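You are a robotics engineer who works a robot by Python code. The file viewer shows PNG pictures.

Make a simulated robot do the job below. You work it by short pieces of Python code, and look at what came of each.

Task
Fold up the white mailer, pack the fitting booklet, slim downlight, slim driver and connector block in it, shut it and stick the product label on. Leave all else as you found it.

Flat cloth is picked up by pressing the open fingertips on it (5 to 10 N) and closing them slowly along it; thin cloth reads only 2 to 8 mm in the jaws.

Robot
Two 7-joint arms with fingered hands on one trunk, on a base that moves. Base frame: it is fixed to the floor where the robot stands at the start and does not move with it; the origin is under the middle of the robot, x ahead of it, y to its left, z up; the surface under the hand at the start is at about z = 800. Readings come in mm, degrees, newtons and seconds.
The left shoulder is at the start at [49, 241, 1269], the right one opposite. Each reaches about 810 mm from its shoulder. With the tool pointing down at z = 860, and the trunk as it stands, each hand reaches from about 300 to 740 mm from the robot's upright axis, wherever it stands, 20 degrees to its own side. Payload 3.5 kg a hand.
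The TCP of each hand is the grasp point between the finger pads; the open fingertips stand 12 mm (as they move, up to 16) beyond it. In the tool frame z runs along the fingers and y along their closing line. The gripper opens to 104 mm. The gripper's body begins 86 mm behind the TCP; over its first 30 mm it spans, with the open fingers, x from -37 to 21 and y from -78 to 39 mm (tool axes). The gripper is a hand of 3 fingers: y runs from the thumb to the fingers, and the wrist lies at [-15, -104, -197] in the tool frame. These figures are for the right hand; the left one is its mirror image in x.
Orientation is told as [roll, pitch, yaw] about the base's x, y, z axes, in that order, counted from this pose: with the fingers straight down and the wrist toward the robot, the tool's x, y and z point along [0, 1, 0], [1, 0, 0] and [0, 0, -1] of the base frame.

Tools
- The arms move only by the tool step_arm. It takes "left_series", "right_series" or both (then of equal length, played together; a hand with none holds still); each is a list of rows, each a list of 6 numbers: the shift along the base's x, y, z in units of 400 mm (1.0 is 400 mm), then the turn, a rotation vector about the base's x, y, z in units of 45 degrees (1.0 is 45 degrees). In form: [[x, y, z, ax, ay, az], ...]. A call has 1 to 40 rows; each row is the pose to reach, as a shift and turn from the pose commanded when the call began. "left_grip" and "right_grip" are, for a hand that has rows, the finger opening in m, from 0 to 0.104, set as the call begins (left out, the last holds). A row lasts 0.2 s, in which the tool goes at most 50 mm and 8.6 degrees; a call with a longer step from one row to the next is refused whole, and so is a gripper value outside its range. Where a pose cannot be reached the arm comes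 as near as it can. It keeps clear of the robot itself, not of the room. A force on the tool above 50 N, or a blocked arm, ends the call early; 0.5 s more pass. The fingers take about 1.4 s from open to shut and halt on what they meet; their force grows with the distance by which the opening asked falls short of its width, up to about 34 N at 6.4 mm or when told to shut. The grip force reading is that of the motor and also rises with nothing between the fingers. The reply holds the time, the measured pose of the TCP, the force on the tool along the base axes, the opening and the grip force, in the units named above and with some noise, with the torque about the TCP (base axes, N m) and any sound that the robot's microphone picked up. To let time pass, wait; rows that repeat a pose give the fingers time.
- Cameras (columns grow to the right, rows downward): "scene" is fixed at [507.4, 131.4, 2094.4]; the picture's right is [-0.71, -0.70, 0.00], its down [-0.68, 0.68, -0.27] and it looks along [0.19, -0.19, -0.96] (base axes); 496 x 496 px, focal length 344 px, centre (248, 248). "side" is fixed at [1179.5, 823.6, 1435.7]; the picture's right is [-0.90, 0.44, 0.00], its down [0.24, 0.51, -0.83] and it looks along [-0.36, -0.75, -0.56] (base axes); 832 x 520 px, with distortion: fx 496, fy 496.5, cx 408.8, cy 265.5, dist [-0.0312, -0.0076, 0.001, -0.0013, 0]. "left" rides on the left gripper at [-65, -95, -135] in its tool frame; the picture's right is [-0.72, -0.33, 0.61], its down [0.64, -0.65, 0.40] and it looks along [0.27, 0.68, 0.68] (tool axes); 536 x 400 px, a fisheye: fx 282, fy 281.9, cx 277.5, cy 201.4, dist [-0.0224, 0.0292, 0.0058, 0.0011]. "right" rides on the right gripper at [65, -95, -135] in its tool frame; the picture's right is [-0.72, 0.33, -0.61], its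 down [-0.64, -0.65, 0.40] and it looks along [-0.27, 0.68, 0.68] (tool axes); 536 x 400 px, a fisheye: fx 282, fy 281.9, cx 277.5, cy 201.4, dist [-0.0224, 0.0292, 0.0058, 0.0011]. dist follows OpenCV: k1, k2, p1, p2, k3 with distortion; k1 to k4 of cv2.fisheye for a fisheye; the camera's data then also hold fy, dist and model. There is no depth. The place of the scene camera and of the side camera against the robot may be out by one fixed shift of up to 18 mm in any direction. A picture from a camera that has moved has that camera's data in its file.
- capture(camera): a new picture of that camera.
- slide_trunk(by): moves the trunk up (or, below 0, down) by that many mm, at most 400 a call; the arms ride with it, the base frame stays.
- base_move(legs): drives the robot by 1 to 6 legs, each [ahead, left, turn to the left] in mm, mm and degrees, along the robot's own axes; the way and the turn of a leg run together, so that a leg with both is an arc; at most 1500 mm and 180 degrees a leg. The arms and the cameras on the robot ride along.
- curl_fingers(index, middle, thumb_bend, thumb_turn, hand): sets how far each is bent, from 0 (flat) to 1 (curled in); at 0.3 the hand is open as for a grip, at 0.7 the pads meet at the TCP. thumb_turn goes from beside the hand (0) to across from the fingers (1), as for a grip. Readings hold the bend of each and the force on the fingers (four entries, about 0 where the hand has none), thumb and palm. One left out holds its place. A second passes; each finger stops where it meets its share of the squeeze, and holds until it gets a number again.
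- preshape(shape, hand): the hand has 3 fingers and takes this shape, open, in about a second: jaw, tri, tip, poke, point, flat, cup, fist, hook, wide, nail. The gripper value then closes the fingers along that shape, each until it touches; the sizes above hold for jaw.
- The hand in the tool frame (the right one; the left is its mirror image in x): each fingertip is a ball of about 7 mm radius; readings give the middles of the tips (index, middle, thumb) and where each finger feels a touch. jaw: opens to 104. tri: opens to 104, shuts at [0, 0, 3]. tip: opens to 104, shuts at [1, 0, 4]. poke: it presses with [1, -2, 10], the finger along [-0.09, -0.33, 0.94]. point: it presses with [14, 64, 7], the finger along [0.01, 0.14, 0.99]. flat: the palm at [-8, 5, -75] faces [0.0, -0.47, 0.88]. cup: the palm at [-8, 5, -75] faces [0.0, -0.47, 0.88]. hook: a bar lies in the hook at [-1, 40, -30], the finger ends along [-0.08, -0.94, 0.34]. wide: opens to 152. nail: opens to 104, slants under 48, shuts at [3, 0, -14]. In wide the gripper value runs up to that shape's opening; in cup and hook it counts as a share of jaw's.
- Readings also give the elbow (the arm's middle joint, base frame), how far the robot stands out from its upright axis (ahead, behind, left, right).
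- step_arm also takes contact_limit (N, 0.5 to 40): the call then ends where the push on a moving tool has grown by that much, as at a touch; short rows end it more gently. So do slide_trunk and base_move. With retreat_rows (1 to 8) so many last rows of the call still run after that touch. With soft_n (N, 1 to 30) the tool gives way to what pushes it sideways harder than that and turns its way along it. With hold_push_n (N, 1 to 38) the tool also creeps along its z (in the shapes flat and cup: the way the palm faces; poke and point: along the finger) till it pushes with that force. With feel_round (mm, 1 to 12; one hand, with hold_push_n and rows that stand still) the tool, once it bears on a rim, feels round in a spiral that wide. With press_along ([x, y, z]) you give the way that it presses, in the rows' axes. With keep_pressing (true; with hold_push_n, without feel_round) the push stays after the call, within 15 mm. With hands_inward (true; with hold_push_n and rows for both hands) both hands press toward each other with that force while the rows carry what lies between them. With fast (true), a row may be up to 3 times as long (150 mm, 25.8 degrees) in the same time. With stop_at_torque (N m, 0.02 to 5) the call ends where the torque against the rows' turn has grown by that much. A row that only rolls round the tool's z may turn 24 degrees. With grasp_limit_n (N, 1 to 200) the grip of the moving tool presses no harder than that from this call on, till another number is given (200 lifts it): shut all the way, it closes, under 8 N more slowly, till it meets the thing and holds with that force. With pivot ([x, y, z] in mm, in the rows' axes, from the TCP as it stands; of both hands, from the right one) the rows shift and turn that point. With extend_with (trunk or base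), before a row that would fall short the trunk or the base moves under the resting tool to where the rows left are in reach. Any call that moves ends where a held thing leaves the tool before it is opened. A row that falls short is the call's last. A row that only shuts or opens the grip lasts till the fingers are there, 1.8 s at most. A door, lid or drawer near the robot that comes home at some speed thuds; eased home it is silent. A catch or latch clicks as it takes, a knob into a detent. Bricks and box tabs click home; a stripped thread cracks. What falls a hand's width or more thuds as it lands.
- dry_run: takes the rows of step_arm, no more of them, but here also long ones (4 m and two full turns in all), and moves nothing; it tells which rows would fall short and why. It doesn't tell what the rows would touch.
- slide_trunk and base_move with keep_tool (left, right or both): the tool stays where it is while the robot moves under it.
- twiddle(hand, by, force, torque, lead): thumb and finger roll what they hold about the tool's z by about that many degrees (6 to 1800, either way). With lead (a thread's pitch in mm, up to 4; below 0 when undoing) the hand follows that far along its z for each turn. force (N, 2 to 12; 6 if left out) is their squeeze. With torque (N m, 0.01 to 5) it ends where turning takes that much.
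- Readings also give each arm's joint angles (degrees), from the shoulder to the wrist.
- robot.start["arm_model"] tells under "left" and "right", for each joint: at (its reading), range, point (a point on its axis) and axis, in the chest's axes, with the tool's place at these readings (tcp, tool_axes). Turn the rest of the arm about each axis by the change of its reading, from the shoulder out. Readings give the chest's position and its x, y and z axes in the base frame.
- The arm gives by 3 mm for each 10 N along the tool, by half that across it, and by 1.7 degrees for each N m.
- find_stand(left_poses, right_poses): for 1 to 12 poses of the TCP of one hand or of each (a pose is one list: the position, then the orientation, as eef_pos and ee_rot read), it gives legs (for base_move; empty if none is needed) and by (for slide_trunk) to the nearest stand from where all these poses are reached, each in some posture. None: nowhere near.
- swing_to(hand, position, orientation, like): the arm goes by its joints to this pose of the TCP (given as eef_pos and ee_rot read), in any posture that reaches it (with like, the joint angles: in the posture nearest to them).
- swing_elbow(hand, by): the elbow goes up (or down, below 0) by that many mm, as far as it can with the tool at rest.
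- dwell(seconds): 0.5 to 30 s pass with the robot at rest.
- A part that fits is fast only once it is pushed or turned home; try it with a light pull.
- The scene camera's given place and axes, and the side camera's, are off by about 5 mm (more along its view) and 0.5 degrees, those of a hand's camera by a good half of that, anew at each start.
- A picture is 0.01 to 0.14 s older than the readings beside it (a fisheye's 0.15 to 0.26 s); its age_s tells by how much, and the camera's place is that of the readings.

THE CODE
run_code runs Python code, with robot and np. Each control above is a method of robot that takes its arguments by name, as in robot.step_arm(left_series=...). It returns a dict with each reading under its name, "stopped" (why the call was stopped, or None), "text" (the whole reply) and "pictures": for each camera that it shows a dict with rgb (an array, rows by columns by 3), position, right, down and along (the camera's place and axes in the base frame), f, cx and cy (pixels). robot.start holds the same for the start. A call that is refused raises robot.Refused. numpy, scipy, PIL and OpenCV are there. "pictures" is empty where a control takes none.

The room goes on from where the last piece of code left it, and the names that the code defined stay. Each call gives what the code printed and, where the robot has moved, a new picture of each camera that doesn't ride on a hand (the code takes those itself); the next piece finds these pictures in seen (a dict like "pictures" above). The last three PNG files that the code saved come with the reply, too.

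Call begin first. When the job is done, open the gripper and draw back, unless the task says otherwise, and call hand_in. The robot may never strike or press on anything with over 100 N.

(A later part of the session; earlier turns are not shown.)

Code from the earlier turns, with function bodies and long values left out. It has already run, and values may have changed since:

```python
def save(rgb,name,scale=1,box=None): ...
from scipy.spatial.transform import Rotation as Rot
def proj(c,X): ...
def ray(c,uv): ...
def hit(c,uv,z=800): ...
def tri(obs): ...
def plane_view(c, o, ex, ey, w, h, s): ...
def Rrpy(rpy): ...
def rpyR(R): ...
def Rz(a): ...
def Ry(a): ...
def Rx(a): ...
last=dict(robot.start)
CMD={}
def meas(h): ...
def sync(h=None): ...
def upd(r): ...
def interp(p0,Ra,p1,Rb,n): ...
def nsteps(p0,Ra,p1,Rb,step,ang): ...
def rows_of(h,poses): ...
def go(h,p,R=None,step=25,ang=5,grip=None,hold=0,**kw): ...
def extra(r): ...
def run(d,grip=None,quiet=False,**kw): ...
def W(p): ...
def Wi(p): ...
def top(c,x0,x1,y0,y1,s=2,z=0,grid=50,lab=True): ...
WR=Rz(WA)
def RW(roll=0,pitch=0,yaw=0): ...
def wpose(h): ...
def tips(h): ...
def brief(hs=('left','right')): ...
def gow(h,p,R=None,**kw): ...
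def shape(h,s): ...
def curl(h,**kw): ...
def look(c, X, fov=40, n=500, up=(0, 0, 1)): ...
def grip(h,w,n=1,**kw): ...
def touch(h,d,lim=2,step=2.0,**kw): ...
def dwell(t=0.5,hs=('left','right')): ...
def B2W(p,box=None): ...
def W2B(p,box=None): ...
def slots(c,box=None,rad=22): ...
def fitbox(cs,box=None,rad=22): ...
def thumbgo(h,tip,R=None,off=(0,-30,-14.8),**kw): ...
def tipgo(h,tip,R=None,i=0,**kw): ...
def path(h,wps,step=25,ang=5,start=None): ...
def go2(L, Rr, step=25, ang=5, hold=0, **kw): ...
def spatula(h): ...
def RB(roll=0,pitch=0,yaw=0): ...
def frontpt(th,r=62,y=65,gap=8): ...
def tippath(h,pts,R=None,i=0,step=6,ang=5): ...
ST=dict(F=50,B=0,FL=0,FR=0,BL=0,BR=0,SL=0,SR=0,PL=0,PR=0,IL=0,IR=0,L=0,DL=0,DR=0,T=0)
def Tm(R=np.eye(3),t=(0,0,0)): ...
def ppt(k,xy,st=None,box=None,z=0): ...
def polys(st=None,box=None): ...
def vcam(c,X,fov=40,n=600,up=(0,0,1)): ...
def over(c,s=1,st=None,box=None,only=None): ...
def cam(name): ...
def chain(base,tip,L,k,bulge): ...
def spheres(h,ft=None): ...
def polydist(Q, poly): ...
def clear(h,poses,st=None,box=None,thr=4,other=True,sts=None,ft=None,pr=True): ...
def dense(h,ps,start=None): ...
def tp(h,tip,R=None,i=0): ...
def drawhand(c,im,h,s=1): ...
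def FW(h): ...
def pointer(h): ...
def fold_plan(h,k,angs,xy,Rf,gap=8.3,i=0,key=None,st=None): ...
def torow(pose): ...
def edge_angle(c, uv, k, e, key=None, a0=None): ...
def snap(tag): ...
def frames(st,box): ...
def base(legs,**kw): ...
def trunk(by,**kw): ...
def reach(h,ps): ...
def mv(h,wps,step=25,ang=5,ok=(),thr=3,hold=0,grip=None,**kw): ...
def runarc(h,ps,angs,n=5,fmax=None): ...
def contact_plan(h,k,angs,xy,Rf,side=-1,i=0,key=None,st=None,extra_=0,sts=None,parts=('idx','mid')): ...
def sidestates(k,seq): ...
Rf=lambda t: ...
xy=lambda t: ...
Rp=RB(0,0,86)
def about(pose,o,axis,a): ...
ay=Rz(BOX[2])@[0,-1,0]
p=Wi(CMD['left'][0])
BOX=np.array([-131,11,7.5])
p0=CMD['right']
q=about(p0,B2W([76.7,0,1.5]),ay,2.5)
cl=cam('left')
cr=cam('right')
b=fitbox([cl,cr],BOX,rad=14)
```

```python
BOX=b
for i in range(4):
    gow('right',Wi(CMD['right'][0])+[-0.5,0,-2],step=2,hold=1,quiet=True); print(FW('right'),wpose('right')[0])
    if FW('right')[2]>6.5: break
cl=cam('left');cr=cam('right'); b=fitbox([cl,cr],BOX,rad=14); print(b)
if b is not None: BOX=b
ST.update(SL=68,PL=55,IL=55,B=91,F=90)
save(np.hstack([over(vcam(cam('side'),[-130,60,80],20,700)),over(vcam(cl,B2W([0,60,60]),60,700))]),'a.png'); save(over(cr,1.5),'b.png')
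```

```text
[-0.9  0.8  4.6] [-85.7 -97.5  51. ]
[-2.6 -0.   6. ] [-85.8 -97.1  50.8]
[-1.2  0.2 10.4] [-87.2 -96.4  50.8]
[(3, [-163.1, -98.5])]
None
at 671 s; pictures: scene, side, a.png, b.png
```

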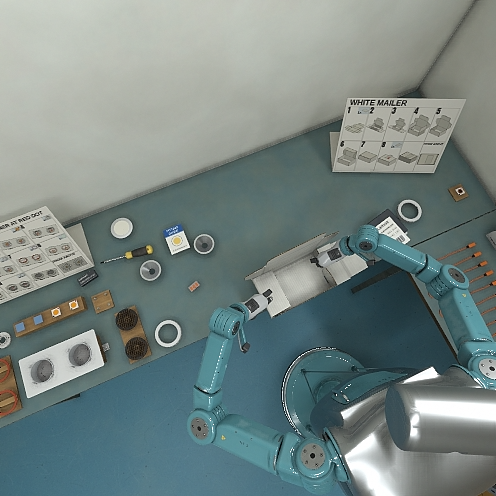

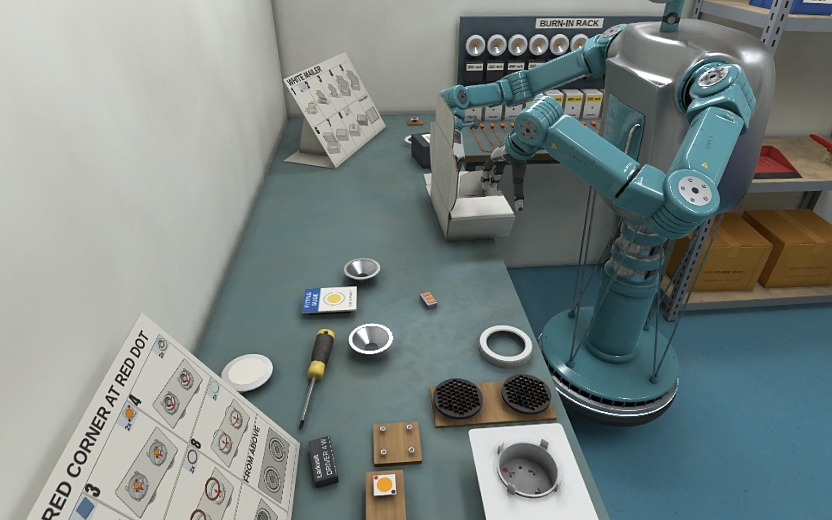

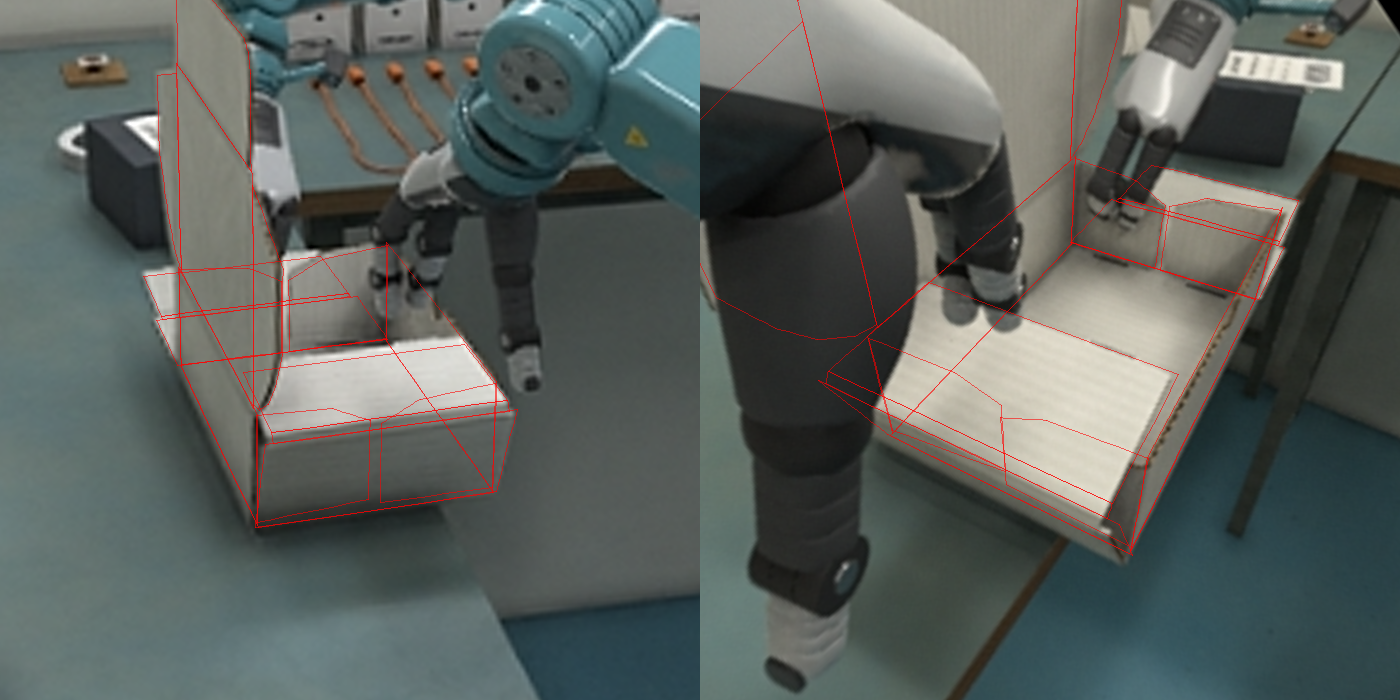

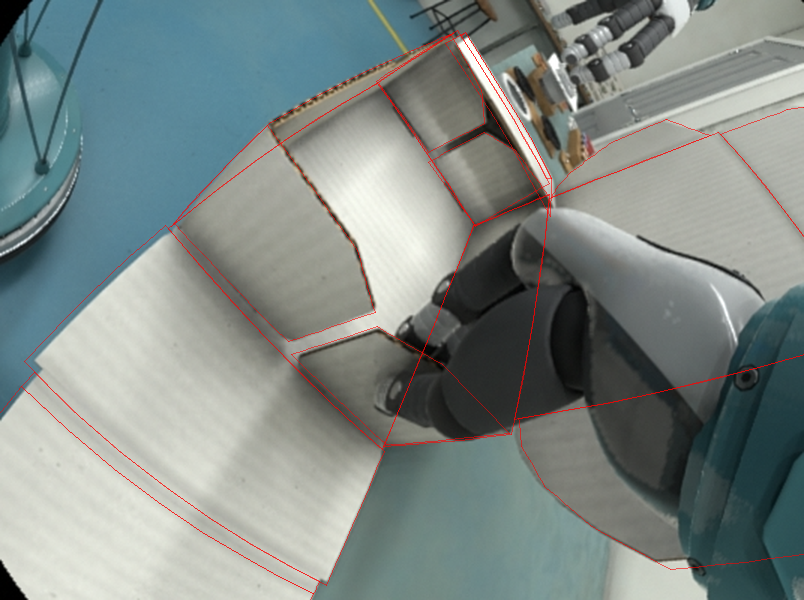

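```python
ST.update(SL=64,PL=54,IL=54,BL=93)
def jawtips(h,w):
    s=1 if h=='right' else -1; a=w/2+7.3
    return [[6*s,a,4],[-11*s,a,4],[0,-a-1,2.8]]
def pinch_plan(h,k,seq,x=8):
    sg=1 if k=='L' else -1; out=[]
    for S_,f,ri,pit in seq:
        s=dict(ST,**{'S'+k:S_,'P'+k:f/2,'I'+k:f/2})
        F_=W2B(ppt('I'+k,[ri,0],s,z=-8.3)); F_=np.array([F_[1]*sg,F_[2]])
        o=np.array([116.2,1.5]); u=np.array([np.cos(np.radians(S_)),np.sin(np.radians(S_))]); n=np.array([u[1],-u[0]])
        d=np.array([np.cos(np.radians(pit)),np.sin(np.radians(pit))])   # from fingers to thumb
        L=((o+8.8*n-F_)@n)/(d@n); T=F_+d*L; C=(F_+T)/2
        R=RB(0,pit,-86*sg); w=L-15.6
        p=B2W([x,C[0]*sg,C[1]])-WR.T@R@np.array([0,-0.5,3.4])
        out.append((W(p),R,w,s))
    return out
seq=[(64,108,58,-30),(72,109,58,-24),(80,110,58,-17),(86,112,58,-11),(90,116,58,-6),(90,124,58,-3),(90,132,58,0),(90,140,57,2),(90,147,56,4),(90,153,55,6),(90,159,54,8),(90,165,53,9),(90,171,52,10),(90,177,52,10)]
pl=pinch_plan('left','L',seq)
for (p,R,w,s),q in zip(pl,seq): print(q,W2B(Wi(p)).round(0),round(w,1),clear('left',[(p,R)],st=s,thr=4,ft=jawtips('left',w),pr=False))
print(reach('left',[(p,R) for p,R,w,s in pl]))
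```

```text
(64, 108, 58, -30) [  8. 124.  80.] 56.4 {'SL': (-0.0, 'thD', 0), 'PL': (3.3, 'thD', 0), 'IL': (-0.6, 'idxD', 0)}
(72, 109, 58, -24) [  8. 113.  78.] 56.4 {'SL': (-0.0, 'thD', 0), 'IL': (-0.6, 'midD', 0)}
(80, 110, 58, -17) [  8. 102.  75.] 56.4 {'SL': (-0.0, 'thD', 0), 'IL': (-0.7, 'midD', 0)}
(86, 112, 58, -11) [ 8. 94. 71.] 56.0 {'SL': (-0.0, 'thD', 0), 'IL': (-0.8, 'midD', 0)}
(90, 116, 58, -6) [ 8. 90. 66.] 54.9 {'SL': (-0.0, 'thD', 0), 'IL': (-0.9, 'midD', 0)}
(90, 124, 58, -3) [ 8. 91. 60.] 51.8 {'SL': (-0.1, 'thD', 0), 'IL': (-1.0, 'midD', 0)}
(90, 132, 58, 0) [ 8. 93. 54.] 47.8 {'SL': (-0.1, 'thD', 0), 'IL': (-1.0, 'midD', 0)}
(90, 140, 57, 2) [ 8. 95. 49.] 42.3 {'SL': (-0.1, 'thD', 0), 'IL': (-1.0, 'midD', 0)}
(90, 147, 56, 4) [ 8. 98. 46.] 37.0 {'SL': (-0.1, 'thD', 0), 'IL': (-1.1, 'midD', 0)}
(90, 153, 55, 6) [  8. 100.  43.] 32.1 {'SL': (-0.1, 'thD', 0), 'IL': (-1.1, 'midD', 0)}
(90, 159, 54, 8) [  8. 103.  41.] 27.1 {'SL': (-0.1, 'thD', 0), 'IL': (-1.1, 'midD', 0)}
(90, 165, 53, 9) [  8. 105.  39.] 21.8 {'SL': (-0.1, 'thD', 0), 'IL': (-1.0, 'midD', 0)}
(90, 171, 52, 10) [  8. 108.  37.] 16.5 {'SL': (-0.1, 'thD', 0), 'IL': (-1.0, 'midD', 0)}
(90, 177, 52, 10) [  8. 111.  35.] 11.1 {'BL': (2.4, 'midD', 0), 'SL': (-0.1, 'thD', 0), 'PL': (3.9, 'thP', 0), 'IL': (-0.9, 'midD', 0)}
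every row is in reach
at 671 s; pictures: scene, side
```

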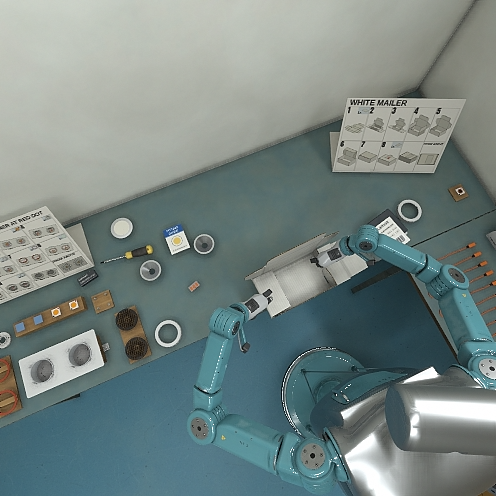

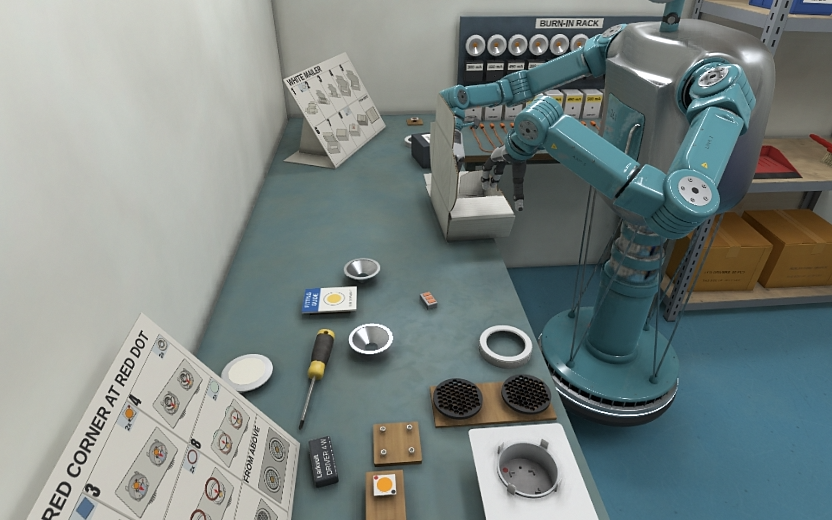

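```python
grip('left',57,2,grasp_limit_n=18)
p,R,w,s=pl[0]
mv('left',[(Wi(p)+[0,30,40],R),(Wi(p)+[0,14,8],R)],step=15)
go('left',p,R,step=5)
def pinch_run(h,pl,i0,i1,fmax=7):
    oh='left' if h=='right' else 'right'; wl=None
    for i in range(i0,i1):
        p,R,w,s=pl[i]; g=None
        if abs(w-last[h+'_grip_width'])>3.5: g=w
        r=go(h,p,R,step=4,ang=3,grip=g,quiet=True)
        k='L' if h=='left' else 'R'
        print(s['S'+k],s['I'+k]*2,'w',last[h+'_grip_width'],last[h+'_finger forces'],FW(h),FW(oh))
        if max(last[h+'_finger forces'])>fmax or r['stopped']: print('ABORT'); return i
    return i
i=pinch_run('left',pl,1,9)
cr=cam('right'); s=pl[i][3]
save(np.hstack([over(vcam(cam('side'),[-130,60,80],20,650),st=s),over(vcam(cr,B2W([0,95,50]),50,650),st=s,only=['SL','IL','F','B','floor'])]),'a.png')
```

```text
left [-123.3, 150.2, 89.0] [0.1, -30.2, -82.4] F [0.2, 0.9, 0.9] w 56.3 ff [0.1, 0.2, 0.0, 0.1, 0.0, 0.1] tips [[-124.7, 116.1, 103.6], [-108.4, 119.6, 102.8], [-127.8, 180.5, 67.7]]
  left [-125.2, 137.1, 81.8] [0.1, -30.2, -82.3] F [0.3, 0.4, 0.8] w 56.7 ff [0.0, 0.3, 0.0, 0.0, 0.0, 0.0] tips [[-126.6, 103.0, 96.4], [-109.7, 106.6, 97.0], [-129.7, 167.4, 60.5]]
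72 109.0 w 57.0 [0.0, 0.5, 0.0, 0.1, 0.8, 0.0] [0.2 0.6 0.2] [-0.9 -0.2  9.5]
80 110.0 w 58.6 [0.0, 0.6, 0.0, 0.1, 3.1, 0.0] [0.3 3.3 0.7] [-0.   0.1  9.1]
86 112.0 w 58.4 [0.0, 0.6, 0.0, 0.0, 5.1, 0.0] [-0.2  6.   1. ] [-0.2 -1.1  8.5]
90 116.0 w 41.2 [0.3, 1.3, 0.1, 0.1, 5.2, 0.1] [-1.7  5.2  1. ] [ 1.4 -2.4 10.3]
90 124.0 w 50.2 [0.5, 2.3, 0.0, 0.0, 0.0, 0.0] [ 0.  -0.9  3. ] [ 0.8 -2.   9.6]
90 132.0 w 53.7 [2.1, 9.0, 0.0, 0.0, 0.1, 0.2] [-0.5 -2.7 11.6] [ 2.  -2.   8.9]
ABORT
at 682 s; pictures: scene, side, a.png
```

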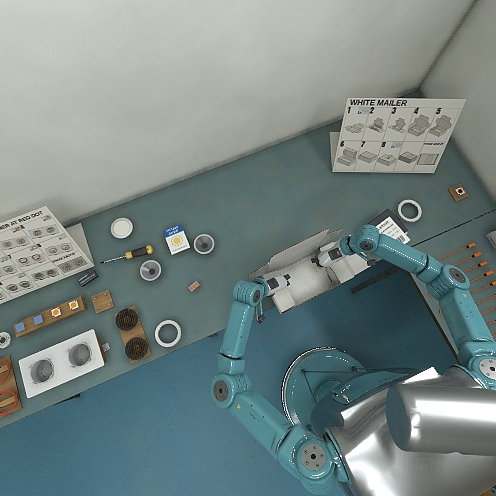

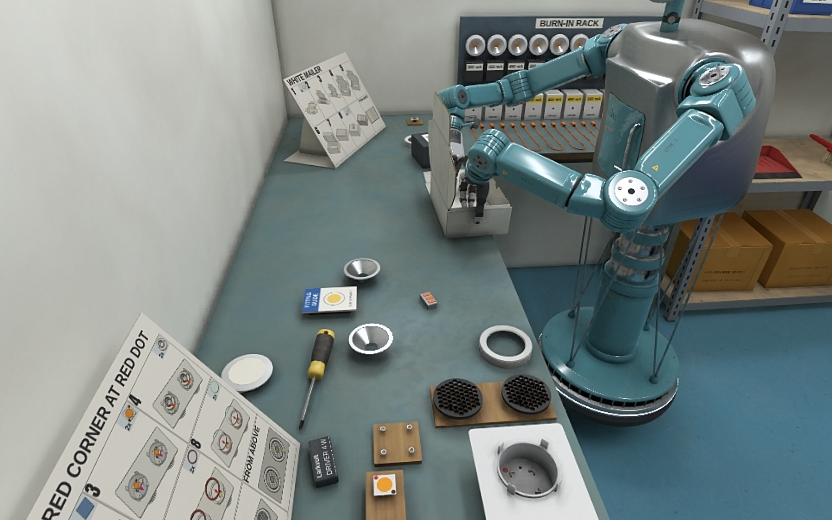

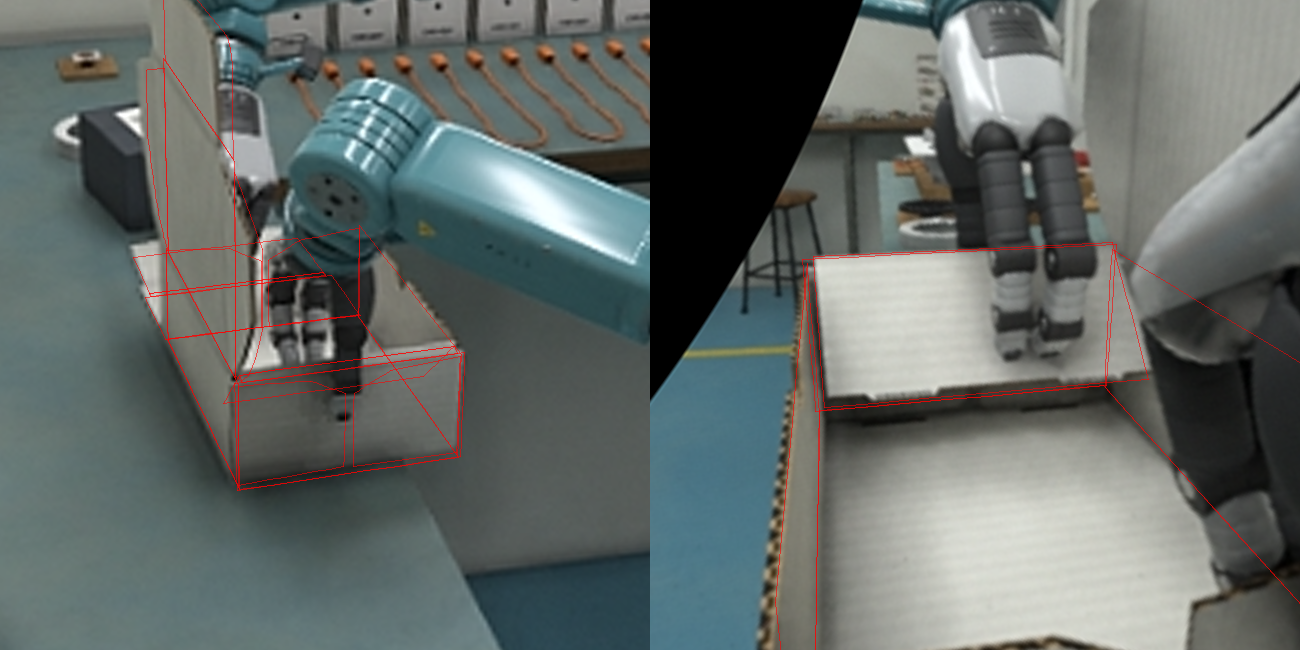

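```python
for k in range(3):
    upd(robot.dwell(seconds=1)); print(FW('left'),last['left_finger forces'],W2B(tips('left')).round(1).tolist())
cl=cam('left');cr=cam('right')
print(slots(cr,BOX,12))
save(np.hstack([vcam(cr,B2W([-55,100,65]),16,700)['rgb'],vcam(cr,B2W([55,100,65]),16,700)['rgb']]),'a.png')
save(vcam(cl,B2W([-40,100,70]),70,900)['rgb'],'b.png')
```

```text
[-1.7 -4.5 10.4] [0.4, 11.2, 0.0, 0.0, 0.0, 0.0] [[5.1, 58.5, 57.9], [22.0, 56.0, 56.9], [6.9, 124.5, 56.6]]
[-1.5 -4.8 10.4] [0.0, 10.2, 0.0, 0.1, 0.5, 0.0] [[5.5, 58.8, 59.6], [24.0, 58.1, 58.7], [7.7, 125.0, 58.2]]
[ 0.4 -3.1  9.1] [0.0, 9.7, 0.0, 0.0, 0.5, 0.1] [[6.7, 58.6, 58.3], [23.9, 57.7, 57.2], [8.9, 124.9, 57.1]]
[(0, array([-92.23505767, 116.11900366])), (2, array([ -78.11443756, -104.74911765]))]
at 685 s; pictures: scene, side, a.png, b.png
```

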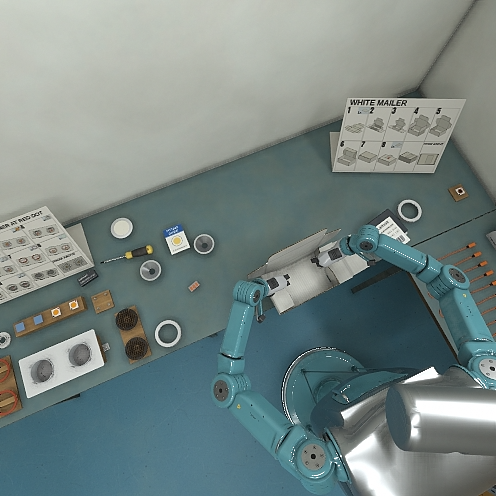

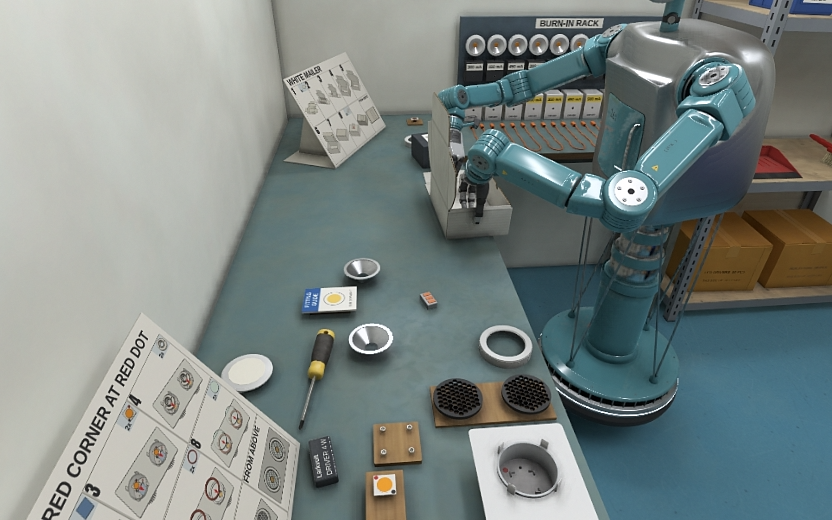

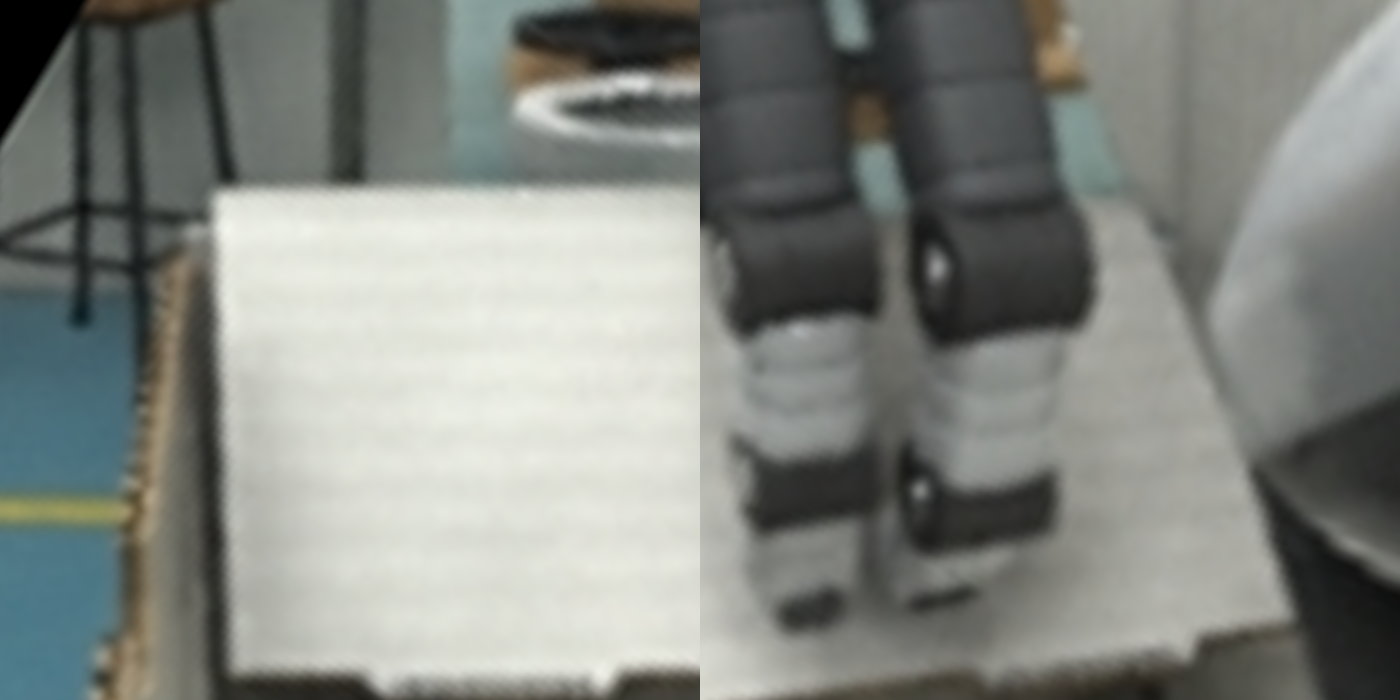

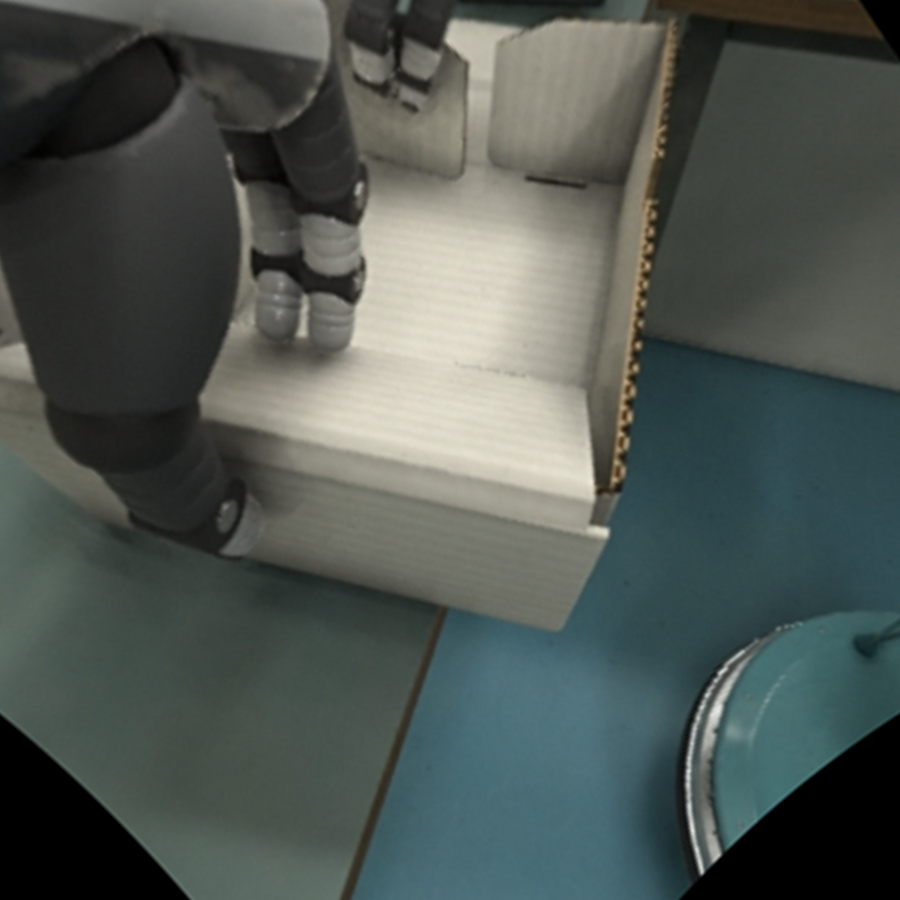

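```python
BOX=np.array([-125.6,3.1,3.65])
seq=[(78,104,60,-12),(83,103,60,-9),(87,103,60,-6),(90,104,60,-4)]
pl0=pinch_plan('left','L',seq); print([round(x[2],1) for x in pl0])
gow('left',Wi(CMD['left'][0])+[0,1,12],step=4,grip=60,quiet=True)
go('left',pl0[0][0],pl0[0][1],step=4,ang=3)
grip('right',0,1,grasp_limit_n=30)
gow('right',Wi(CMD['right'][0])+[0.6,-9,2],step=2)
for i in range(5):
    gow('right',Wi(CMD['right'][0])+[0,0,-2],step=2,hold=1,quiet=True); print(FW('right'),wpose('right')[0])
    if FW('right')[2]>18: break
cl=cam('left');cr=cam('right'); b=fitbox([cl,cr],BOX,rad=14); print(b)
ST.update(SL=78,PL=52,IL=52)
save(over(vcam(cl,B2W([-20,60,70]),80,900)),'a.png')
```

```text
[np.float64(58.5), np.float64(58.7), np.float64(58.7), np.float64(58.7)]
  left [-123.9, 109.6, 86.5] [0.1, -11.9, -82.3] F [0.4, 0.7, 0.5] w 59.8 ff [0.0, 0.0, 0.1, 0.0, 0.0, 0.0] tips [[-124.9, 72.6, 90.7], [-107.5, 73.9, 90.6], [-128.7, 145.8, 75.7]]
  right [-86.1, -107.6, 48.8] [-13.6, -1.4, 93.6] F [0.6, -0.2, 7.4] w 0.1 ff [20.0, 9.1, 0.0, 0.0, 29.3, 0.1] tips [[-90.6, -101.9, 44.9], [-76.1, -101.6, 47.5], [-84.1, -112.9, 46.3]]
[-0.   0.3  8.4] [ -86.1 -108.    48.7]
[-1.5 -1.2 11.9] [ -86.1 -107.9   48.4]
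[-0.5 -0.5 16.1] [ -86.8 -106.6   48.8]
[-0.4 -0.5 18.3] [ -86.9 -106.7   48.5]
[(2, [-75.4, -106.9]), (3, [-160.2, -112.3]), (0, [-91.6, 114.1])]
[-124.88416909    1.04366254    3.64971281]
at 693 s; pictures: scene, side, a.png
```

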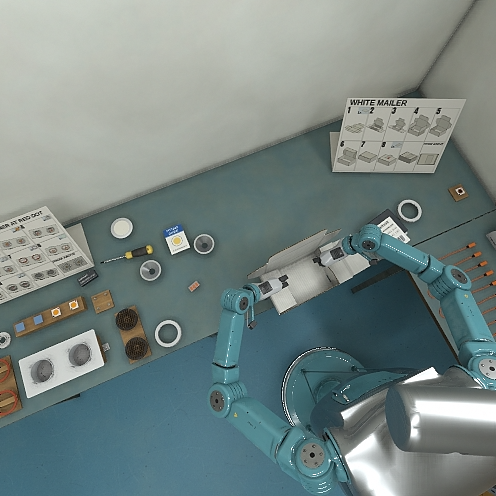

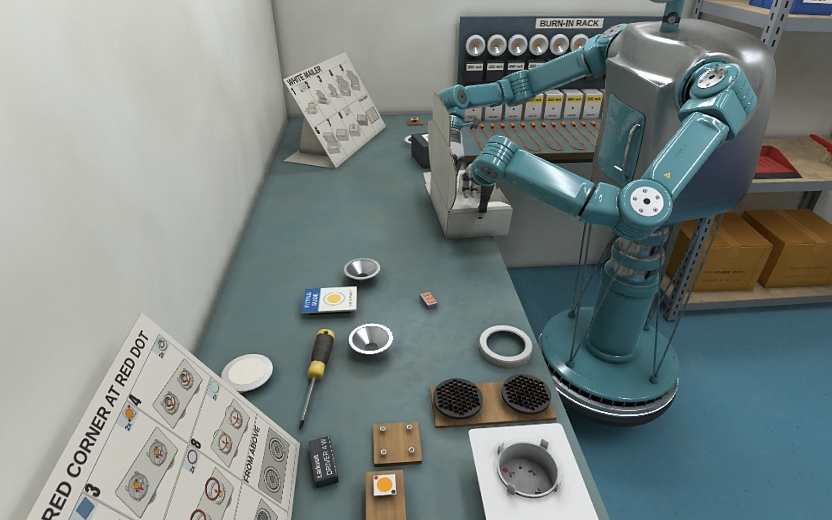

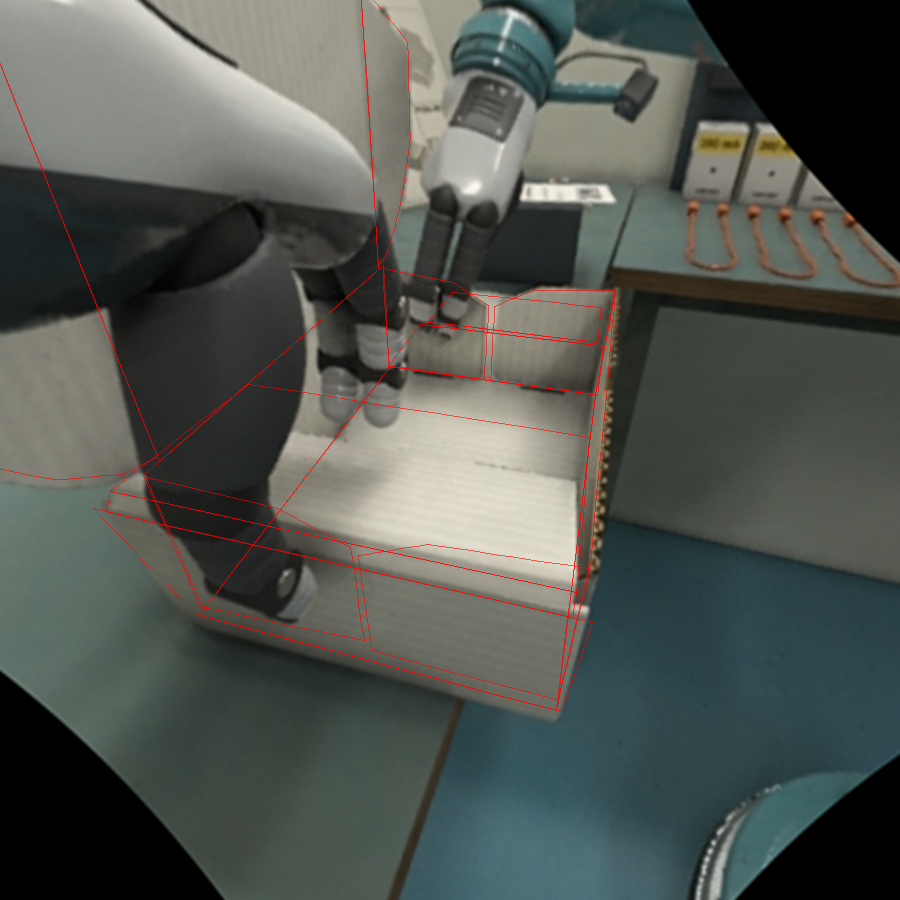

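```python
BOX=np.array([-125.2,2.5,3.65])
R=RB(0,-6,-86); ims=[]
for y in (138,133,129,126,123,120.5):
    go('left',W(tp('left',B2W([8,y,68]),R,2)[0]),R,step=2.5,hold=1,quiet=True)
    print(y,FW('left'),last['left_finger forces'],W2B(tips('left')[2]).round(1),FW('right'))
    if y in (133,126,120.5) or FW('left')[1]>7.5: ims.append(vcam(cam('left'),B2W([-72,116,75]),25,450)['rgb'])
    if FW('left')[1]>7.5: break
save(np.hstack(ims),'a.png'); print(slots(cam('right'),BOX,12))
```

```text
138 [0.4 0.5 0.3] [0.0, 0.1, 0.0, 0.0, 0.2, 0.1] [  7.7 138.3  67.7] [-0.5 -0.4 18.3]
133 [0.1 3.2 1.4] [0.1, 0.0, 0.0, 0.1, 3.0, 0.1] [  8.5 136.6  67. ] [-0.8 -0.5 18.2]
129 [-1.8  8.   0.3] [0.0, 0.1, 0.0, 0.1, 8.5, 0.0] [  8.  133.5  67.9] [ 0.5 -2.3 18.4]
[(0, array([-90.18559996, 119.17960203]))]
at 697 s; pictures: scene, side, a.png
```

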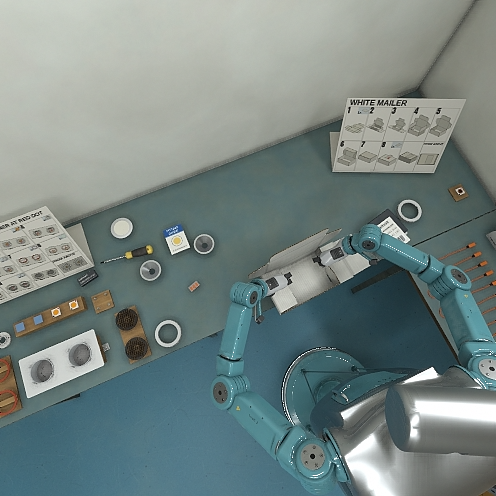

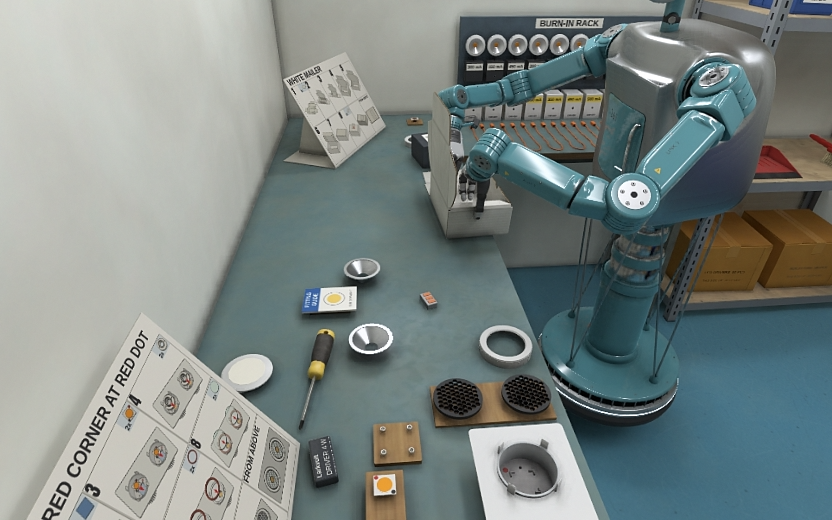

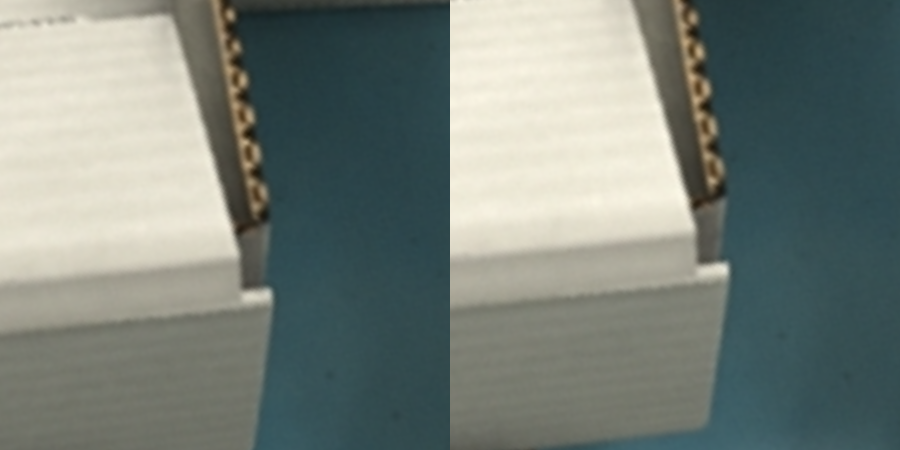

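```python
go('left',W(tp('left',B2W([8,139,72]),R,2)[0]),R,step=2.5,hold=1,quiet=True)
for i in range(8):
    gow('right',Wi(CMD['right'][0])+[0,0,1.5],step=2,hold=1,quiet=True)
    if FW('right')[2]<4: break
print(FW('right'),wpose('right'))
ay=Rz(BOX[2])@[0,-1,0]; q=about(CMD['right'],B2W([76.7,0,1.5]),ay,-3.5); go('right',q[0],q[1],step=1.5,ang=1,hold=1); brief(['left'])
cl=cam('left');cr=cam('right'); b=fitbox([cl,cr],BOX,rad=14); print(b)
ST.update(B=88,SL=76,PL=55,IL=55)
save(np.hstack([over(vcam(cam('side'),[-130,60,100],24,700)),over(vcam(cl,B2W([-20,60,70]),80,700))]),'a.png')
```

```text
[-0.2 -0.7 -0.2] (array([ -86.9, -108.6,   39.5]), array([-13.2,  -1.1,  93.7]))
  right [-83.5, -109.2, 43.2] [-9.7, -1.2, 93.6] F [-0.3, -0.3, -0.7] w 0.1 ff [18.6, 9.7, 0.0, 0.1, 28.6, 0.1] tips [[-88.2, -101.9, 38.3], [-73.7, -102.3, 41.3], [-84.3, -114.6, 41.3]]
  left [-120.7, 101.2, 81.0] [0.0, -6.4, -82.2] F [0.4, -0.1, 2.0] w 60.5 ff [0.1, 0.1, 0.0, 0.0, 0.1, 0.0] tips [[-121.6, 64.0, 81.7], [-104.7, 65.9, 81.2], [-125.9, 138.0, 73.9]]
[(2, [-74.1, -115.2]), (1, [-188.5, 101.4]), (2, [-77.7, -113.1])]
[-131.67724374   -7.39613746    7.54076373]
at 701 s; pictures: scene, side, a.png
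```

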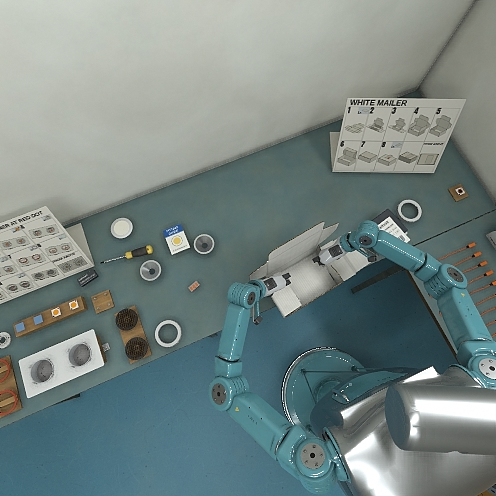

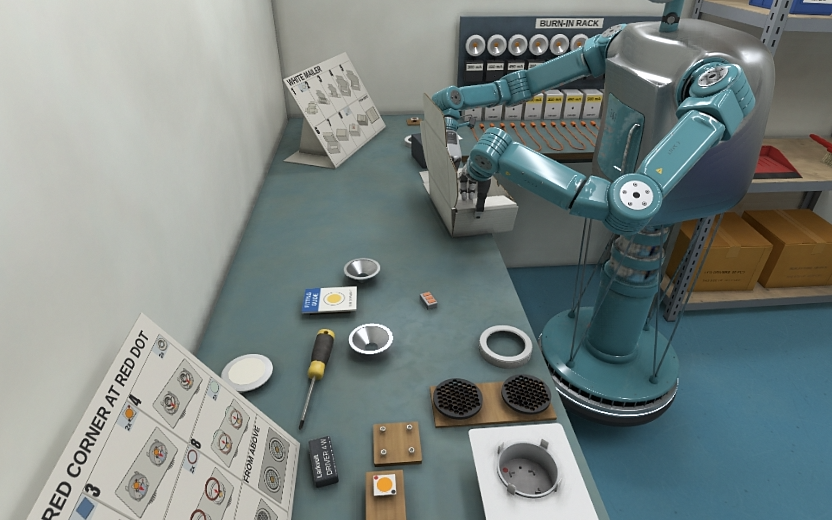

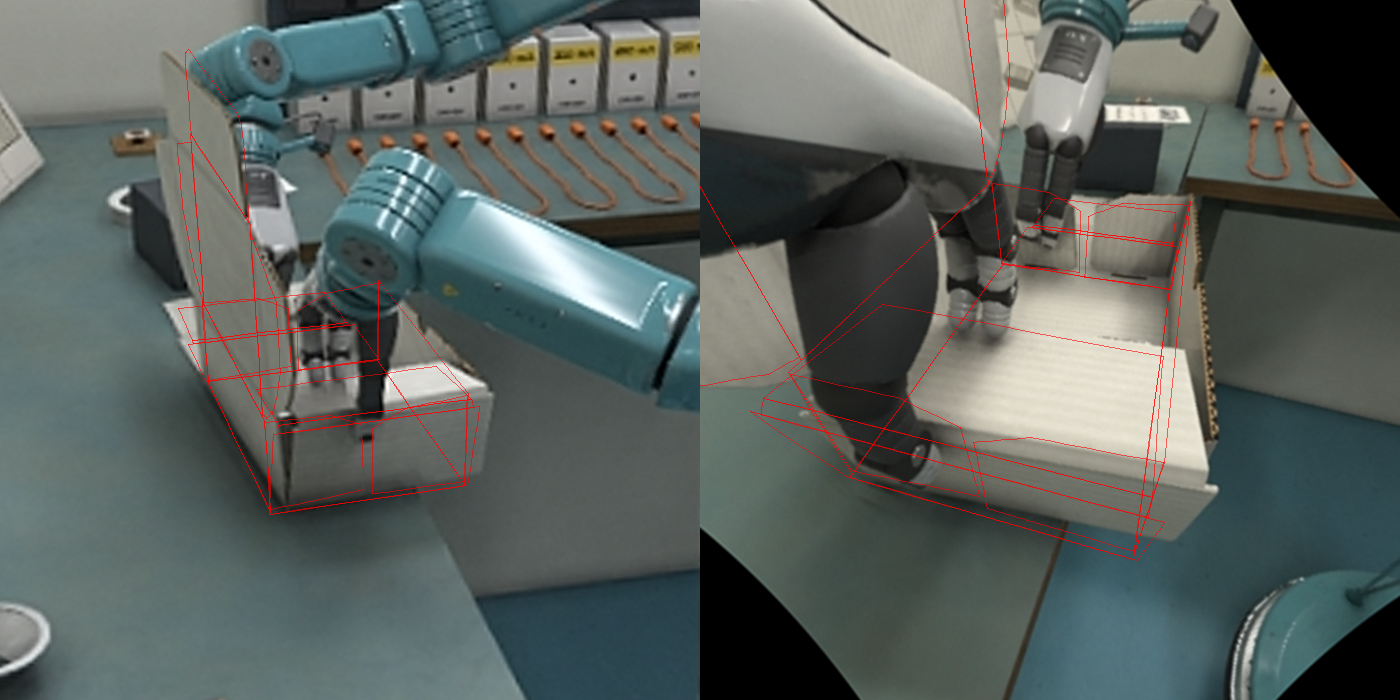

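```python
BOX=np.array([-132,-7.4,7.5]); ST.update(B=85,SL=70,BR=100)
grip('right',40,2)
gow('right',Wi(CMD['right'][0])+[-4,0,35],step=10,quiet=True)
mv('right',[(B2W([20,-105,110]),RB(0,0,85)),(B2W([-3,-45,112]),RB(0,0,85))],step=20,ok=('BR',))
grip('right',60,1)
cr=cam('right'); b=fitbox([cam('left'),cr],BOX,rad=14); print(b)
if b is not None and abs(b[2]-BOX[2])<4: BOX=b
mv('right',[(B2W([-3,-40,20]),RB(0,0,85))],step=20,thr=1)
gow('right',B2W([-3,-40,3]),step=3,hold=1)
cl=cam('left');cr=cam('right'); print(slots(cr,BOX,12),slots(cl,BOX,12))
save(np.hstack([over(vcam(cam('side'),[-130,60,100],24,700)),over(vcam(cl,B2W([-20,60,70]),80,700))]),'a.png'); save(over(cr,1.4),'b.png')
```

```text
right [-131.0, -52.1, 112.1] [-0.1, -0.0, 92.6] F [-0.4, 0.5, 0.7] w 39.8 ff [0.0, 0.0, 0.0, 0.0, 0.0, 0.0] tips [[-138.1, -24.9, 108.0], [-121.4, -24.5, 108.0], [-130.3, -80.4, 108.6]]
[(2, [-76.1, -115.3]), (3, [-160.0, -126.9]), (1, [-184.8, 100.2])]
[-131.10438666   -9.04699918    6.56706339]
  right [-128.8, -47.5, 19.1] [0.1, 0.0, 91.6] F [0.8, 0.5, 0.7] w 58.2 ff [0.1, 0.0, 0.0, 0.1, 0.0, 0.1] tips [[-136.3, -10.3, 16.1], [-118.7, -9.8, 14.5], [-127.3, -85.6, 16.0]]
  right [-129.2, -47.1, 14.4] [-0.5, -0.2, 91.6] F [-1.2, -2.7, 22.2] w 59.2 ff [4.4, 7.5, 0.0, 0.1, 10.1, 0.1] tips [[-136.6, -9.9, 11.5], [-118.7, -11.2, 10.5], [-127.7, -85.9, 11.1]]
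[] [(3, array([-159.85825009, -123.98812914]))]
at 710 s; pictures: scene, side, a.png, b.png
```

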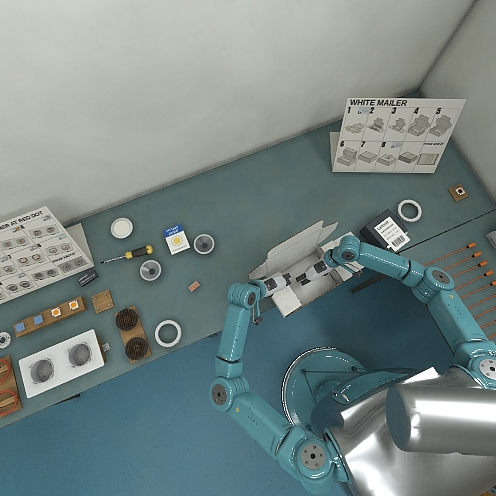

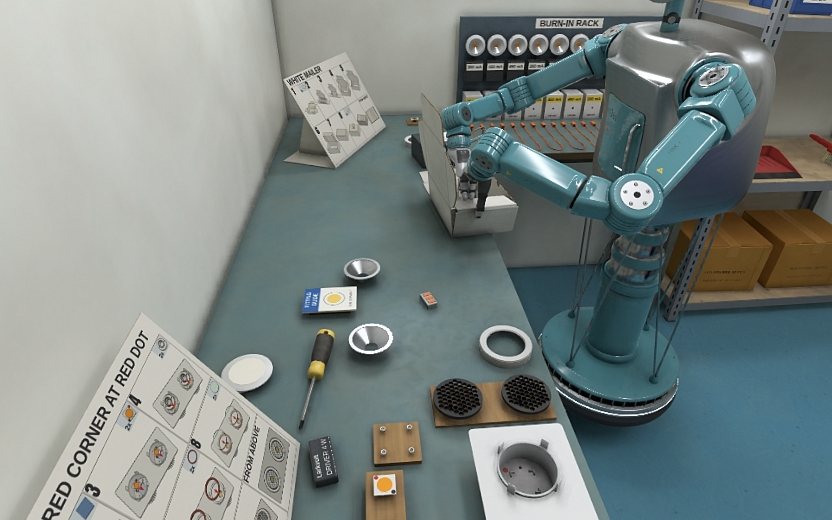

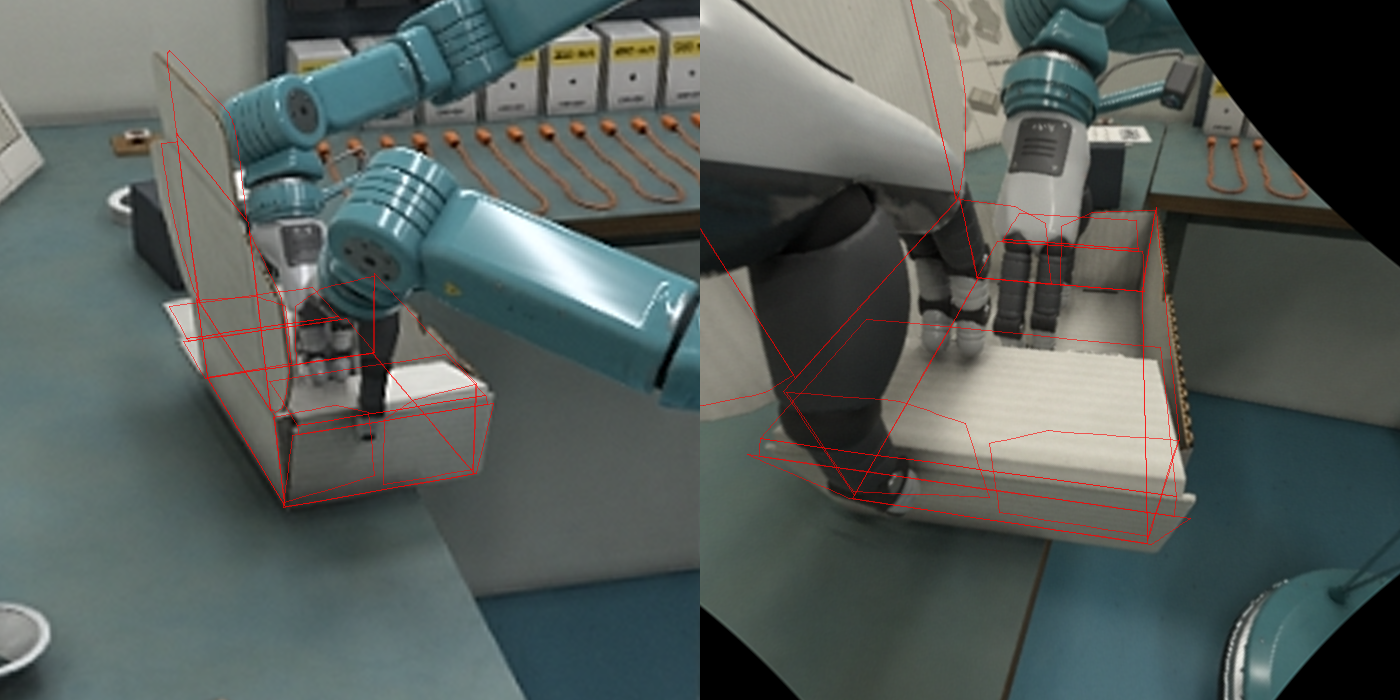

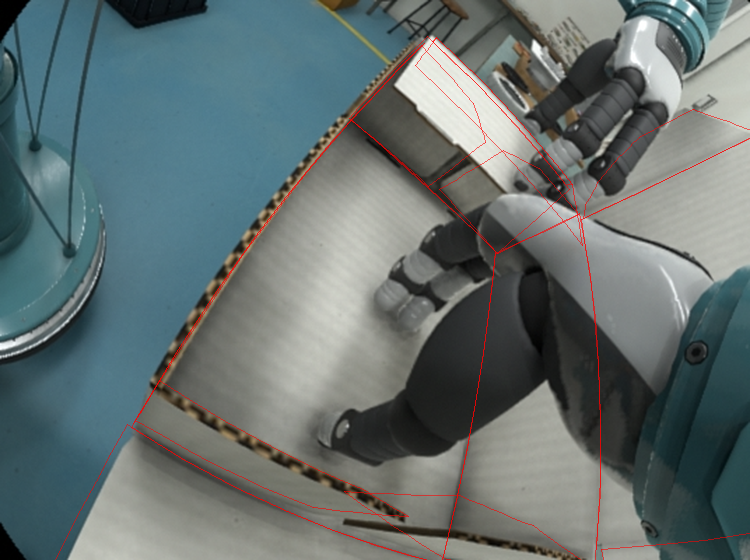

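```python
BOX=np.array([-132,-7,6.8]); ST.update(B=82.5,SL=73,PL=59,IL=59,BR=90)
R=RB(0,-6,-86); ims=[]
for y in (140,134,129,125,122):
    go('left',W(tp('left',B2W([8,y,68]),R,2)[0]),R,step=3,quiet=True)
    print(y,FW('left'),last['left_finger forces'],W2B(tips('left')[2]).round(1),FW('right'))
    if FW('left')[1]>6: break
cl=cam('left');cr=cam('right'); s=dict(ST,SL=90)
save(np.hstack([vcam(cl,B2W([-72,116,75]),25,560)['rgb'],over(cr,1.4,st=s)]),'a.png')
```

```text
140 [ 0.9 -0.5  1.1] [0.0, 1.0, 0.0, 0.1, 0.2, 0.1] [  6.8 139.   69.3] [-0.7  0.2 19.9]
134 [-0.   0.1  0.1] [0.1, 0.1, 0.0, 0.0, 0.8, 0.0] [  7.2 136.4  68.1] [-0.5 -0.9 19.7]
129 [-0.7  0.2  0.2] [0.0, 0.1, 0.0, 0.0, 1.0, 0.0] [  8.  126.7  67.7] [-0.4  0.1 20.2]
125 [-1.1  1.3  0.2] [0.1, 0.0, 0.0, 0.0, 1.3, 0.0] [  9.7 125.   67.5] [-0.  -0.5 20.1]
122 [-1.3  3.9  0. ] [0.0, 0.1, 0.1, 0.1, 4.3, 0.0] [  9.7 125.7  69.1] [-1.2 -0.9 20.8]
at 716 s; pictures: scene, side, a.png
```

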